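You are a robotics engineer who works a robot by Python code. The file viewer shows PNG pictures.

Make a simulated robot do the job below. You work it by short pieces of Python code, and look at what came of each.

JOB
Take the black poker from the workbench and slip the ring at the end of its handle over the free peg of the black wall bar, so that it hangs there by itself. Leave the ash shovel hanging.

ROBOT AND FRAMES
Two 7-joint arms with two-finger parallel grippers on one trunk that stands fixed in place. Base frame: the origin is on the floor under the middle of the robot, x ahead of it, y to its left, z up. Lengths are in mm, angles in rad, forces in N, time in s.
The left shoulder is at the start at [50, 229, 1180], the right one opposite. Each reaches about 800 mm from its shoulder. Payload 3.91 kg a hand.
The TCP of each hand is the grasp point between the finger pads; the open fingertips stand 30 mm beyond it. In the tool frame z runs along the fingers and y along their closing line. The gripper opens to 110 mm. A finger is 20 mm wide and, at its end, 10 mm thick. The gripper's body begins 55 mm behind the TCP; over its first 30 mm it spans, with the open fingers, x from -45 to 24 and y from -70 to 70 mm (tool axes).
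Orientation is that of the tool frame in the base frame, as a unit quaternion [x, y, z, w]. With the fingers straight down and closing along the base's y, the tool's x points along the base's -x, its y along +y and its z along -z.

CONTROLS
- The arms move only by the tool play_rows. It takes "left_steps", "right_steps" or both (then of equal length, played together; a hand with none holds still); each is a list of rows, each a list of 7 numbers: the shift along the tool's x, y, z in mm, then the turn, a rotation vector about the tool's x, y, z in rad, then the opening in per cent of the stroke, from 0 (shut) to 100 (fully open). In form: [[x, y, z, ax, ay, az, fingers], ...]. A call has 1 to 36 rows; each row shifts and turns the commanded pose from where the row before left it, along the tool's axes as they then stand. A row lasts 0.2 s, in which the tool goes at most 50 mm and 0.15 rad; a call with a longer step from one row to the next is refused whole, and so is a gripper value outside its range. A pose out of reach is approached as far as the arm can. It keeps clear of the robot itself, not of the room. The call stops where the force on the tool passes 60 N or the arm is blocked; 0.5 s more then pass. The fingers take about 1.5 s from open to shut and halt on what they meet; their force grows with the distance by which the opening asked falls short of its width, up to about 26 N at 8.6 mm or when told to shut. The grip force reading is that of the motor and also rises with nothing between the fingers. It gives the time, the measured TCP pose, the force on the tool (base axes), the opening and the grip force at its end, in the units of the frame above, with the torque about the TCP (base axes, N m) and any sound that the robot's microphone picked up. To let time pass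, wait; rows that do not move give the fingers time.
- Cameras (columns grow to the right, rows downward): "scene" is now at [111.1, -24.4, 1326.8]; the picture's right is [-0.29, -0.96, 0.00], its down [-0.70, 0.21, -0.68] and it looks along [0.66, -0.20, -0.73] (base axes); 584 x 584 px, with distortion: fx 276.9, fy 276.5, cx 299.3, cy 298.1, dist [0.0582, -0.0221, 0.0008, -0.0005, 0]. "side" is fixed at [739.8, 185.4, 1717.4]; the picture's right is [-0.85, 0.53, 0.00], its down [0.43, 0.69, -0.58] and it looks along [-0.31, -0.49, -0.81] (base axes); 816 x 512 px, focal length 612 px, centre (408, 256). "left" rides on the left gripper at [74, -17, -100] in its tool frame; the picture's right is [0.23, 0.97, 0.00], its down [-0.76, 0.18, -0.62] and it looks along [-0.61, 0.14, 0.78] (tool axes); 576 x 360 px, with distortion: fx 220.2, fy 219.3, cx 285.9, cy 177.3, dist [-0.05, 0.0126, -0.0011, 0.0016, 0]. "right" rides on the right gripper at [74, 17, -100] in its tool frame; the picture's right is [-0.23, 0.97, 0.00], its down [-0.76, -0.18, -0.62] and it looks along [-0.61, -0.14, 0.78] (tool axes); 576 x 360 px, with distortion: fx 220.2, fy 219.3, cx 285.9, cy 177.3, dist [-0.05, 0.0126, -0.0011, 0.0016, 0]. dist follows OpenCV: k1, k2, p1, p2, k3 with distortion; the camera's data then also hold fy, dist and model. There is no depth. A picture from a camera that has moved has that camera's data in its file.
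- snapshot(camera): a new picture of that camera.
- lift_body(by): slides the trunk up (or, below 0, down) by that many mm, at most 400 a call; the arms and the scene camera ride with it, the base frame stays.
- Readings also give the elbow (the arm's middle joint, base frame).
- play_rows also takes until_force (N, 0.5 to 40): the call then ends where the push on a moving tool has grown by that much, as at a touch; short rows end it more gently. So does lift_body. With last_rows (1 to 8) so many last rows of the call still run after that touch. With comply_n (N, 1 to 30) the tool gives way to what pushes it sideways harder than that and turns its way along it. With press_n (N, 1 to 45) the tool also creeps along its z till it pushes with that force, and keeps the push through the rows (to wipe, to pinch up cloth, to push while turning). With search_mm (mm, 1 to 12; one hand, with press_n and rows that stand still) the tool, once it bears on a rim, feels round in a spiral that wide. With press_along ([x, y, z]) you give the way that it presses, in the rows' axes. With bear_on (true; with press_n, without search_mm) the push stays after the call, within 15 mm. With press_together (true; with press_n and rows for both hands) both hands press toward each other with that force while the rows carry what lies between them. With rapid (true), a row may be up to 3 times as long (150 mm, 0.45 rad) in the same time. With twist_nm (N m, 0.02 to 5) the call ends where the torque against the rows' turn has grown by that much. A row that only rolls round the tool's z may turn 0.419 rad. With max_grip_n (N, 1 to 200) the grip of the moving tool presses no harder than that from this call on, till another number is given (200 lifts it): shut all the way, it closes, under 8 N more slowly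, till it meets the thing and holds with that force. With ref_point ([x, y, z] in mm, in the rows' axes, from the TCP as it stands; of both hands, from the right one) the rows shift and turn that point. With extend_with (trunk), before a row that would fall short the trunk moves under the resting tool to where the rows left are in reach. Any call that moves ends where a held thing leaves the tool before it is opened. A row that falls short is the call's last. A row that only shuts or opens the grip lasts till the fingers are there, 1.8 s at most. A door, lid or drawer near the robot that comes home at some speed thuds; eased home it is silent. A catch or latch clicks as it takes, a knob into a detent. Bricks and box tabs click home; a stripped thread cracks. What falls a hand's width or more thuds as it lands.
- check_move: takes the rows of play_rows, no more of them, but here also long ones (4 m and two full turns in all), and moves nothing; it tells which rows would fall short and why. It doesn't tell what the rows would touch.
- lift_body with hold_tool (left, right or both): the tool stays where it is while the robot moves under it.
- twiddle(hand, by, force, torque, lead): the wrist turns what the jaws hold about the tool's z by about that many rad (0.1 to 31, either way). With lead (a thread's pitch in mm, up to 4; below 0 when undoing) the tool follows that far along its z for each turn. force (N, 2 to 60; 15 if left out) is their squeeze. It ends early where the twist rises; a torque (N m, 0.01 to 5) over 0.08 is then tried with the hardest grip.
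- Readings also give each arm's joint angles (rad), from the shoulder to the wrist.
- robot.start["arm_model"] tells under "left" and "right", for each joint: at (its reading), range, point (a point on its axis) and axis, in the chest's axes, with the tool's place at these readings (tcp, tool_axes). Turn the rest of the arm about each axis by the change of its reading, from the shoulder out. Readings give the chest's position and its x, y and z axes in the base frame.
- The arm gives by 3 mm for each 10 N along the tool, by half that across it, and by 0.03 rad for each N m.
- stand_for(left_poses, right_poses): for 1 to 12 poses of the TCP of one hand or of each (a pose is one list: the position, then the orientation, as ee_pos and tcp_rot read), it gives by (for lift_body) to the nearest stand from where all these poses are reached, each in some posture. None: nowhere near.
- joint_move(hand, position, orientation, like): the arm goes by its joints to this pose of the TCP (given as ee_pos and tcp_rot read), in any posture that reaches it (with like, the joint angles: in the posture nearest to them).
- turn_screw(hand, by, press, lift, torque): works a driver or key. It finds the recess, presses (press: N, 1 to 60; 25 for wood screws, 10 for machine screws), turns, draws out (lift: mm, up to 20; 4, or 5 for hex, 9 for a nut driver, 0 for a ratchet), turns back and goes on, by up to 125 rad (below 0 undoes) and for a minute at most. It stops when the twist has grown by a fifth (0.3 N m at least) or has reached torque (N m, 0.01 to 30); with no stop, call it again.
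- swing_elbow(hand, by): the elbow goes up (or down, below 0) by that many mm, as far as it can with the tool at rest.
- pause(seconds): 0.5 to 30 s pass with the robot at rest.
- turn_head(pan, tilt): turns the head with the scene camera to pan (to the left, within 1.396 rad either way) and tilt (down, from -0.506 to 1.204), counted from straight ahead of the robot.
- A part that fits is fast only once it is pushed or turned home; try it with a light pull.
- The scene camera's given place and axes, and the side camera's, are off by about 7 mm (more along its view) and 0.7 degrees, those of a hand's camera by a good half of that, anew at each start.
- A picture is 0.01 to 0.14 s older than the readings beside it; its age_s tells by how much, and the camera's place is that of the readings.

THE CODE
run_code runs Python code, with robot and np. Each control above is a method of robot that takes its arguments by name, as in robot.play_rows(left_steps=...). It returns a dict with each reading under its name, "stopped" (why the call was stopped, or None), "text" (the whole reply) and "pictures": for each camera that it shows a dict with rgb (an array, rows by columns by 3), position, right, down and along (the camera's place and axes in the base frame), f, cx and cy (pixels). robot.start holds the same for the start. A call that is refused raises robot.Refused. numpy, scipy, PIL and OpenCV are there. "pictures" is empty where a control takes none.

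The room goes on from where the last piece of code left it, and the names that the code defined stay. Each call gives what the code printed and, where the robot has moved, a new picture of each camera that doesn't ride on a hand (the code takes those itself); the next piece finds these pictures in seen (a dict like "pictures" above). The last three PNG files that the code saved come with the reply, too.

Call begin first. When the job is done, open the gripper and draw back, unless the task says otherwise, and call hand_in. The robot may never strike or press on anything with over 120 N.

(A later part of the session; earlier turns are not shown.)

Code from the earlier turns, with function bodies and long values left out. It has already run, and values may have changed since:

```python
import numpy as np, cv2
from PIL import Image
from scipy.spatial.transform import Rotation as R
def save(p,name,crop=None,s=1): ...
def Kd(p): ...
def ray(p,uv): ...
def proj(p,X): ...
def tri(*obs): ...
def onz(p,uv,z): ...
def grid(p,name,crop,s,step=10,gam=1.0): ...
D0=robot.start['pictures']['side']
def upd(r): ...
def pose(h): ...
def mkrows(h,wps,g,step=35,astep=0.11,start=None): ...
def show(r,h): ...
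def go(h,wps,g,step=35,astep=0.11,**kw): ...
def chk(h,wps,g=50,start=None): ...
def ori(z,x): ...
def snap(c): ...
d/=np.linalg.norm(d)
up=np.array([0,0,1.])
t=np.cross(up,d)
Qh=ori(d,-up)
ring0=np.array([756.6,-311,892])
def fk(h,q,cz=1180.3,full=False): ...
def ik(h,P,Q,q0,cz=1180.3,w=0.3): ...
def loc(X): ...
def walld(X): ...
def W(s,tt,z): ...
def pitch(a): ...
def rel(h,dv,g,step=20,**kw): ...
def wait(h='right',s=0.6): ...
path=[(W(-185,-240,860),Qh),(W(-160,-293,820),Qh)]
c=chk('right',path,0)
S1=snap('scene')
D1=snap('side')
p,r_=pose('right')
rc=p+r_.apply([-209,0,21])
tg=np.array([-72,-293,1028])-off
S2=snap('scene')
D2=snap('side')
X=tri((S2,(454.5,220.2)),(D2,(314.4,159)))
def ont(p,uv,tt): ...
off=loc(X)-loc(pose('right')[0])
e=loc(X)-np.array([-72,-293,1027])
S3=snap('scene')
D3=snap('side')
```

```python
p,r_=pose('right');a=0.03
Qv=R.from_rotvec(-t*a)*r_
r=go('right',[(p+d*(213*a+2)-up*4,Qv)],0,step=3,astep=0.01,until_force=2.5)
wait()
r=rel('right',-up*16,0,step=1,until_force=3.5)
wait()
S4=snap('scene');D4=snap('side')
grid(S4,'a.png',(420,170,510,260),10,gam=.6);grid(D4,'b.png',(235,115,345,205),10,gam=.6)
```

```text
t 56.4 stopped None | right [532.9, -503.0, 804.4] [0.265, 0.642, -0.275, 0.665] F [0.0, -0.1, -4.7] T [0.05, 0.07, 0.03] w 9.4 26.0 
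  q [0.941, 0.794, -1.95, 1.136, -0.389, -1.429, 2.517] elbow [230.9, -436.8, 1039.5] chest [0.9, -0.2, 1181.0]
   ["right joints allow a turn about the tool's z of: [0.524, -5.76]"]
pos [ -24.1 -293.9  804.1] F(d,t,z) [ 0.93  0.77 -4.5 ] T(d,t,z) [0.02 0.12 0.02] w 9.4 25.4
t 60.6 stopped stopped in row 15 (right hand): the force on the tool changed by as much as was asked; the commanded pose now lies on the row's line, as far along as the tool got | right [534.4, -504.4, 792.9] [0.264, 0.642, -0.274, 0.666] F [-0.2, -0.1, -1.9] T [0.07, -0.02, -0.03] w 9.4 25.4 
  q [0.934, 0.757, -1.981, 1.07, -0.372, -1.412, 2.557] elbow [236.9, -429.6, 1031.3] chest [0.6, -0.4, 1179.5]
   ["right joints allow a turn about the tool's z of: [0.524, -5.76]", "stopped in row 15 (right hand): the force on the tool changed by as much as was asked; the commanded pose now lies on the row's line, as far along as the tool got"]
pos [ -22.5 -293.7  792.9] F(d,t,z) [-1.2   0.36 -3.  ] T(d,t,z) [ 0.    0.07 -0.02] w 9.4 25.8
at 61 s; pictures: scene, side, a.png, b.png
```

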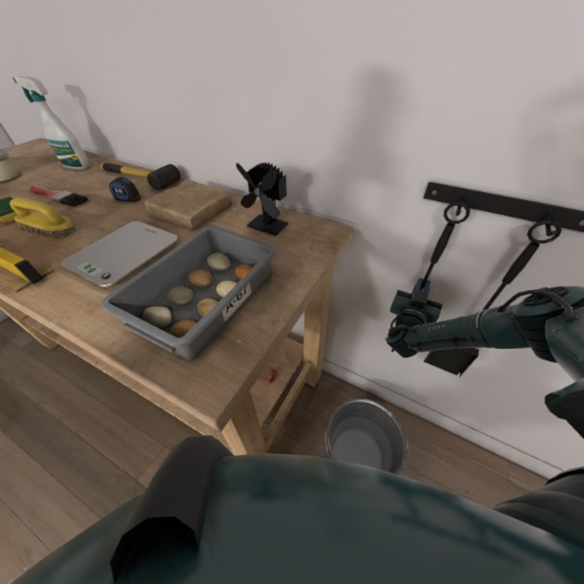

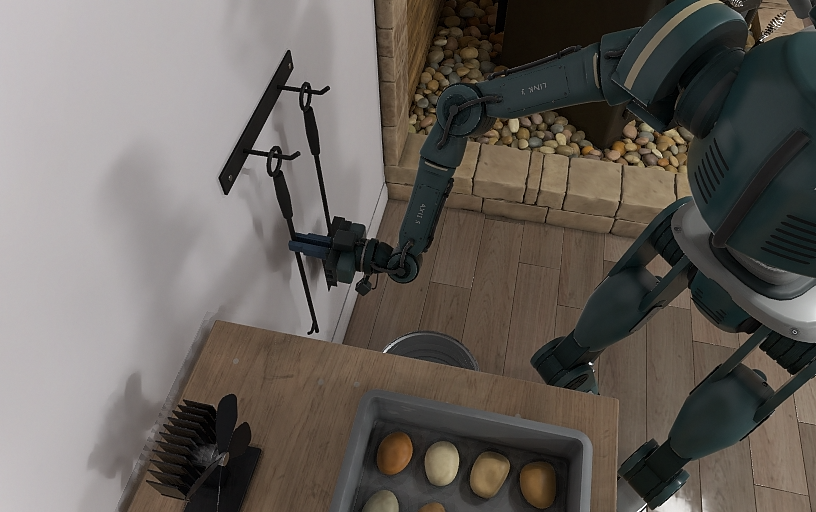

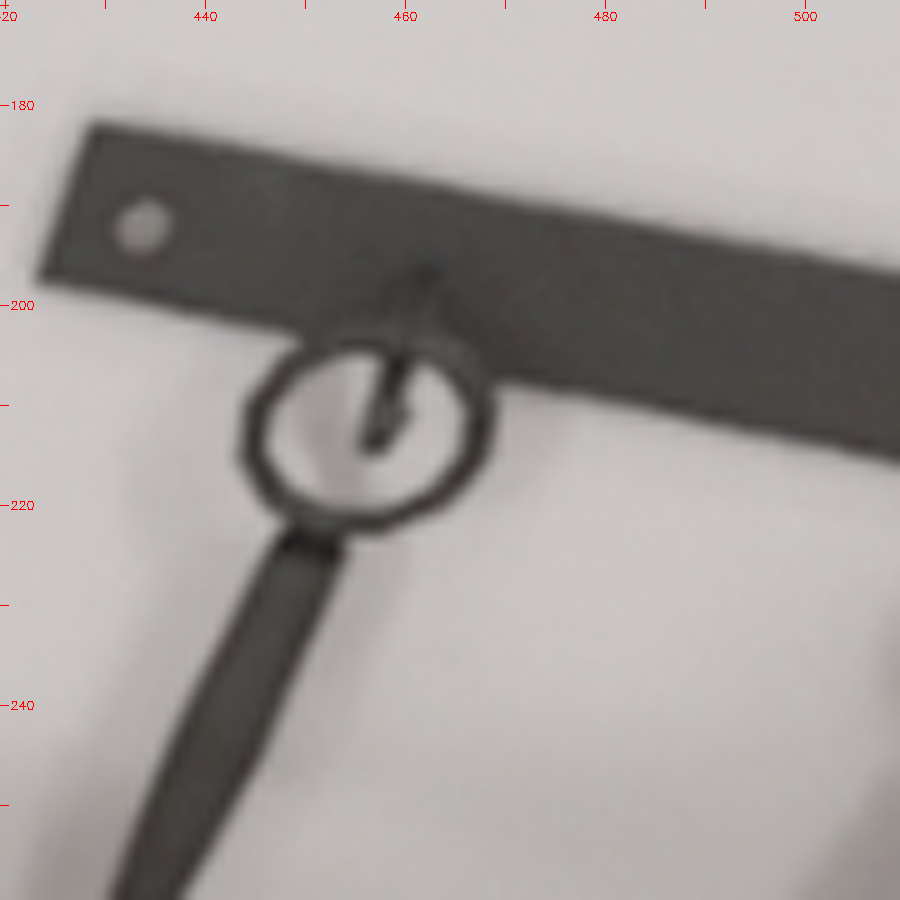

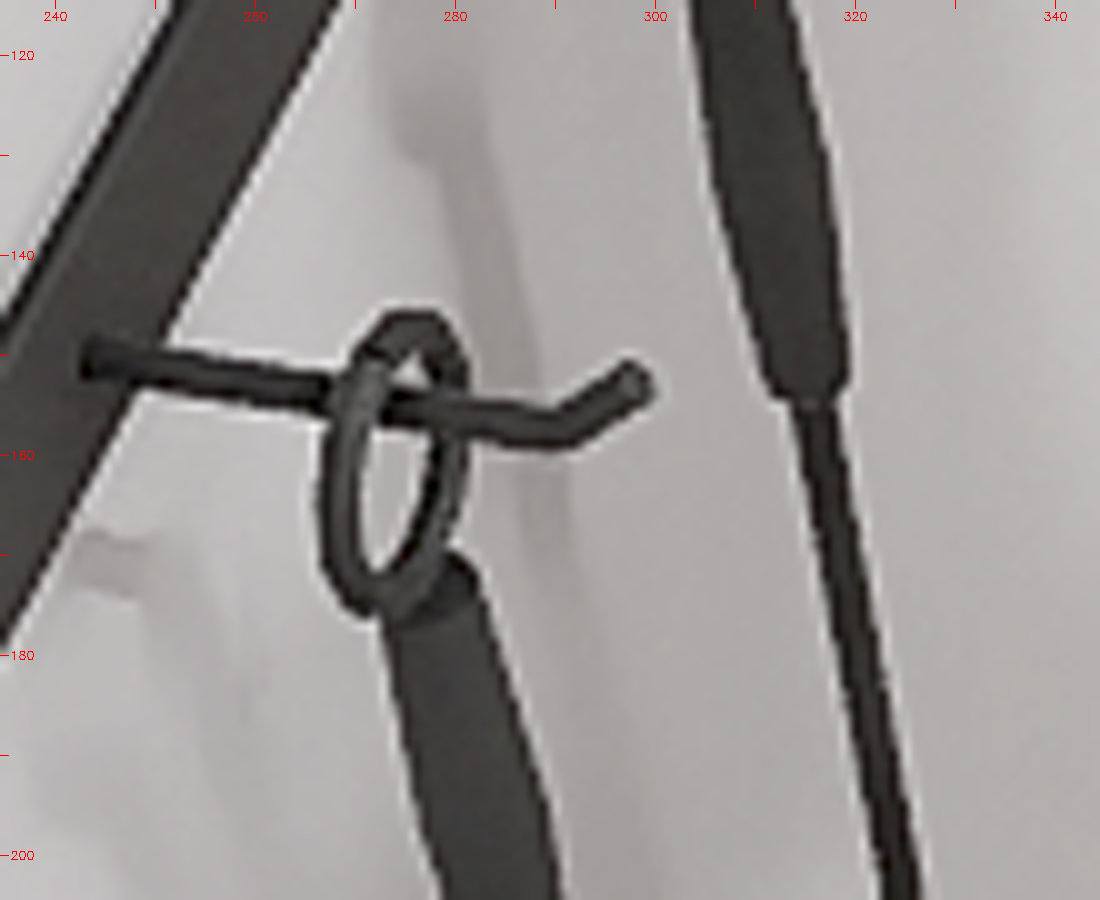

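```python
rel('right',-up*0.8,0,step=1)
wait()
r=upd(robot.play_rows(right_steps=[[0,0,0,0,0,0,g] for g in (4,8,12,16,22,30,40,40)]));show(r,'right')
wait(s=1.5)
r=rel('right',-d*110,40,step=10,until_force=4)
wait(s=3)
S5=snap('scene');D5=snap('side');R8=snap('right')
grid(S5,'a.png',(380,160,584,420),4,gam=.7);grid(D5,'b.png',(200,40,400,350),3,gam=.7);save(R8,'r.png',s=2)
```

```text
t 61.5 stopped None | right [534.5, -504.5, 792.9] [0.266, 0.641, -0.275, 0.665] F [-0.3, -0.2, -4.1] T [0.0, 0.01, -0.01] w 9.4 25.8 
  q [0.934, 0.756, -1.981, 1.07, -0.372, -1.414, 2.557] elbow [233.5, -425.9, 1032.6] chest [0.7, -0.5, 1179.5]
   ["right joints allow a turn about the tool's z of: [0.524, -5.76]"]
pos [ -22.9 -294.   792.9] F(d,t,z) [ 0.15  0.56 -0.1 ] T(d,t,z) [-0.03  0.16  0.01] w 9.4 26.0
t 65.3 stopped None | right [534.1, -504.6, 793.3] [0.266, 0.643, -0.275, 0.664] F [-0.3, -0.6, -0.6] T [-0.03, -0.01, -0.02] w 43.8 0.1 
  q [0.934, 0.759, -1.977, 1.073, -0.37, -1.412, 2.553] elbow [239.0, -429.7, 1031.2] chest [0.4, -0.2, 1179.5]
   ["right joints allow a turn about the tool's z of: [0.524, -5.76]"]
pos [ -22.7 -294.1  793.3] F(d,t,z) [0.78 0.21 0.2 ] T(d,t,z) [-0.01 -0.01 -0.04] w 43.8 0.1
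t 71.6 stopped None | right [455.3, -427.0, 790.9] [0.266, 0.642, -0.275, 0.664] F [-0.3, 0.5, 0.7] T [0.01, 0.02, 0.04] w 43.8 0.1 
  q [0.869, 0.805, -1.984, 1.449, -0.414, -1.763, 2.482] elbow [220.3, -439.5, 1029.9] chest [0.4, -0.2, 1179.7]
   ["right joints allow a turn about the tool's z of: [0.698, -5.76]"]
pos [-133.  -293.8  790.9] F(d,t,z) [ 1.49  0.2  -0.8 ] T(d,t,z) [-0.02 -0.01 -0.02] w 43.8 0.0
at 75 s; pictures: scene, side, a.png, b.png, r.png
```

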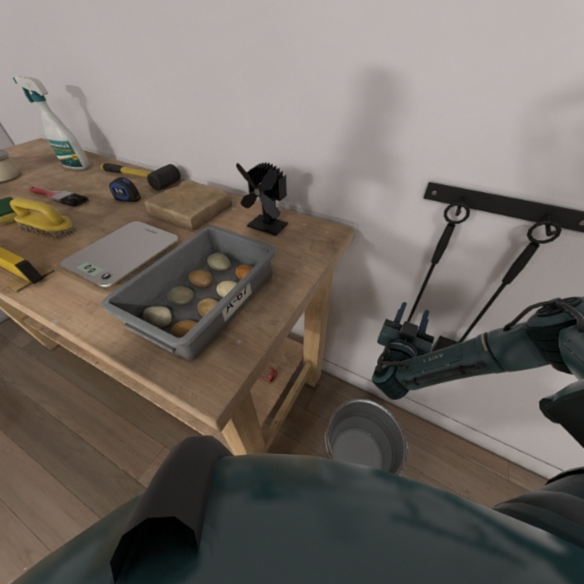

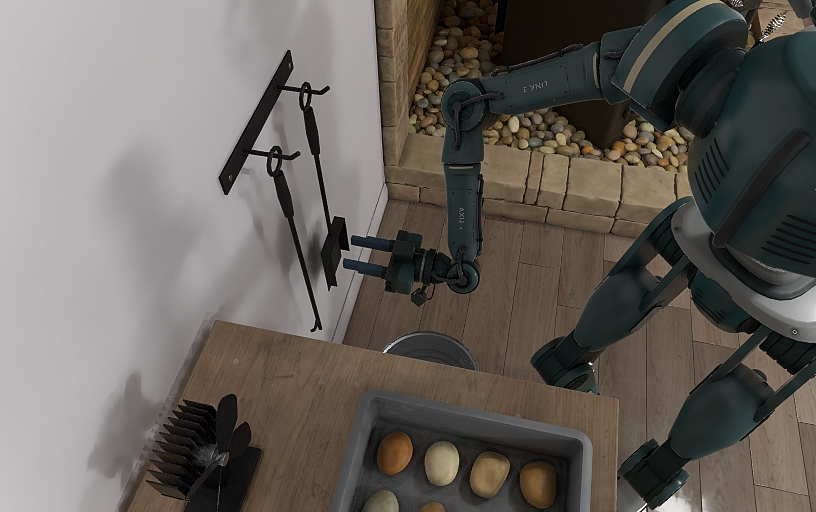

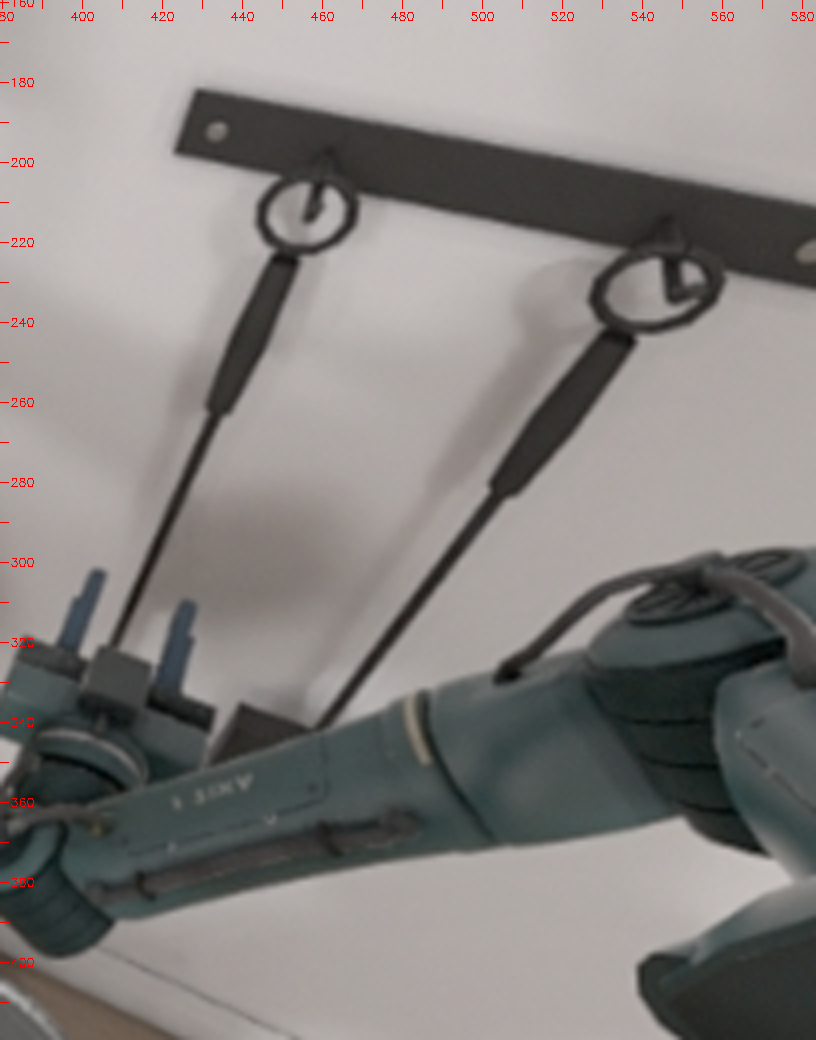

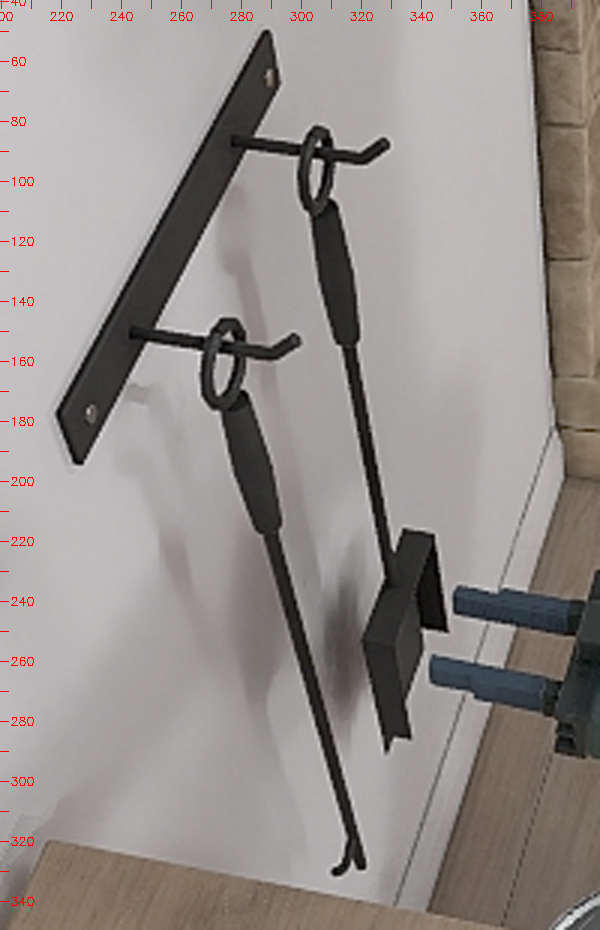

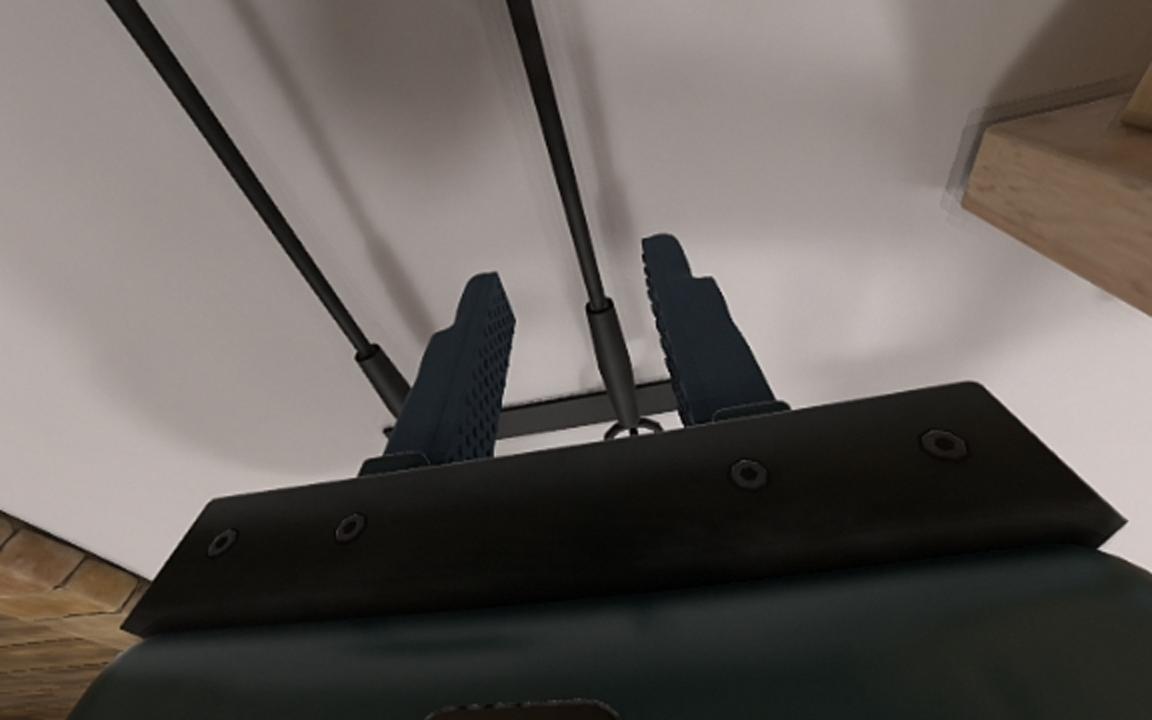

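```python
path=[(W(-200,-293,860),pitch(1.25)),(W(-240,-293,1000),pitch(0.6))]
c=chk('right',path,100)
if 'every row' in c['text']: r=go('right',path,100,step=25,astep=0.08)
wait(s=10)
def tipx(p):
    g=p['rgb'][290:300,295:322].astype(float).mean(2);w=np.clip(90-g,0,None);return 295+(w.sum(0)*np.arange(27)).sum()/w.sum()
xs=[]
for i in range(5):
    D6=snap('side');xs.append(round(tipx(D6),2));robot.pause(seconds=0.5)
print(xs)
Image.fromarray(np.hstack([D0['rgb'][:,150:640],D6['rgb'][:,150:640]])).save('a.png')
```

```text
5 every row is in reach
t 77.9 stopped None | right [377.7, -351.4, 1001.4] [0.359, 0.884, -0.112, 0.278] F [0.7, 0.0, -0.7] T [0.01, -0.05, 0.01] w 110.0 0.0 
  q [1.445, 1.356, -1.52, 2.414, 0.908, -1.689, 1.801] elbow [134.6, -529.3, 1169.1] chest [0.2, -0.4, 1177.5]
   ["right joints allow a turn about the tool's z of: [1.222, -4.887]"]
pos [-241.6 -294.7 1001.5] F(d,t,z) [ 0.56 -0.71  0.1 ] T(d,t,z) [0.   0.01 0.01] w 110.0 0.1
[np.float64(310.69), np.float64(310.69), np.float64(310.69), np.float64(310.7), np.float64(310.7)]
at 90 s; pictures: scene, side, a.png
```

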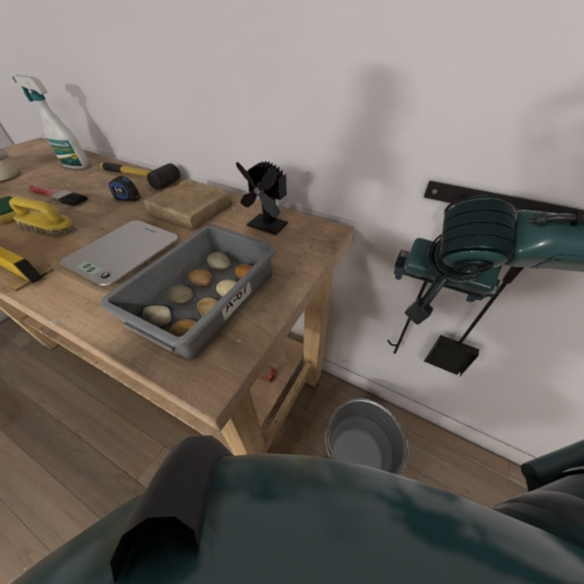

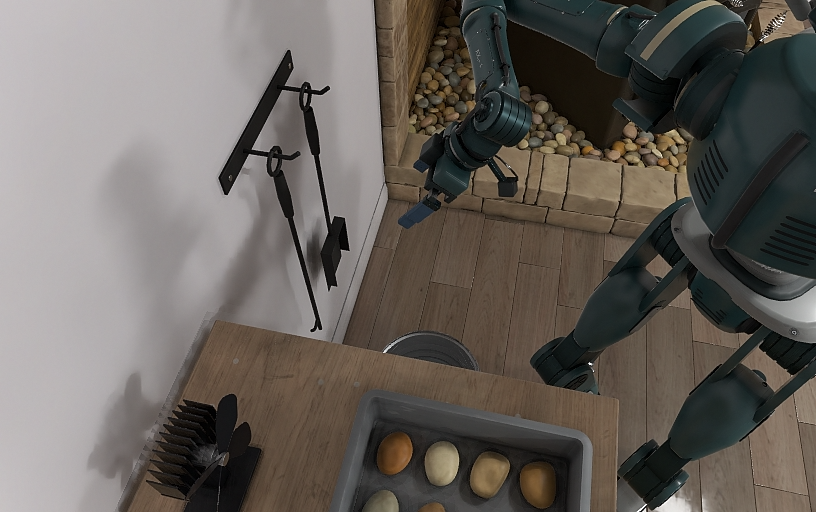

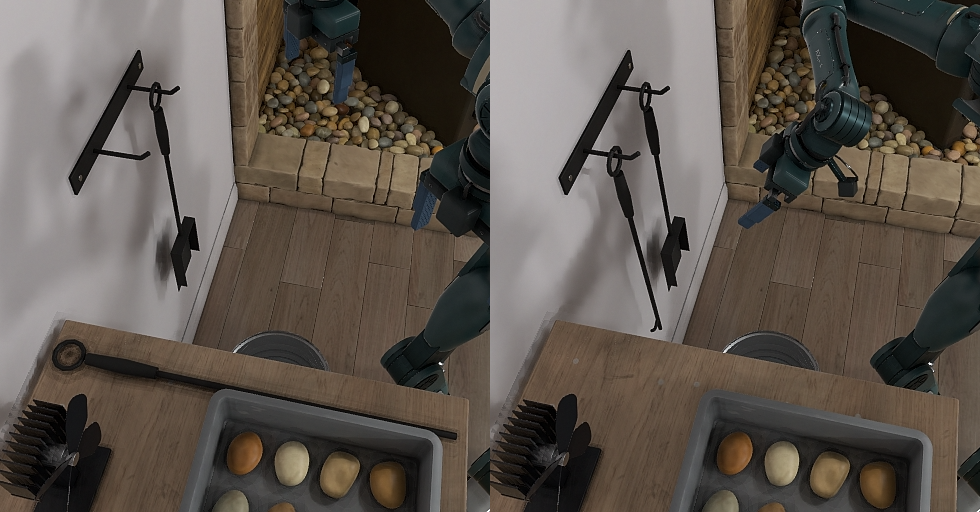

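Request:
hand_in()

```text
Handed in.
```

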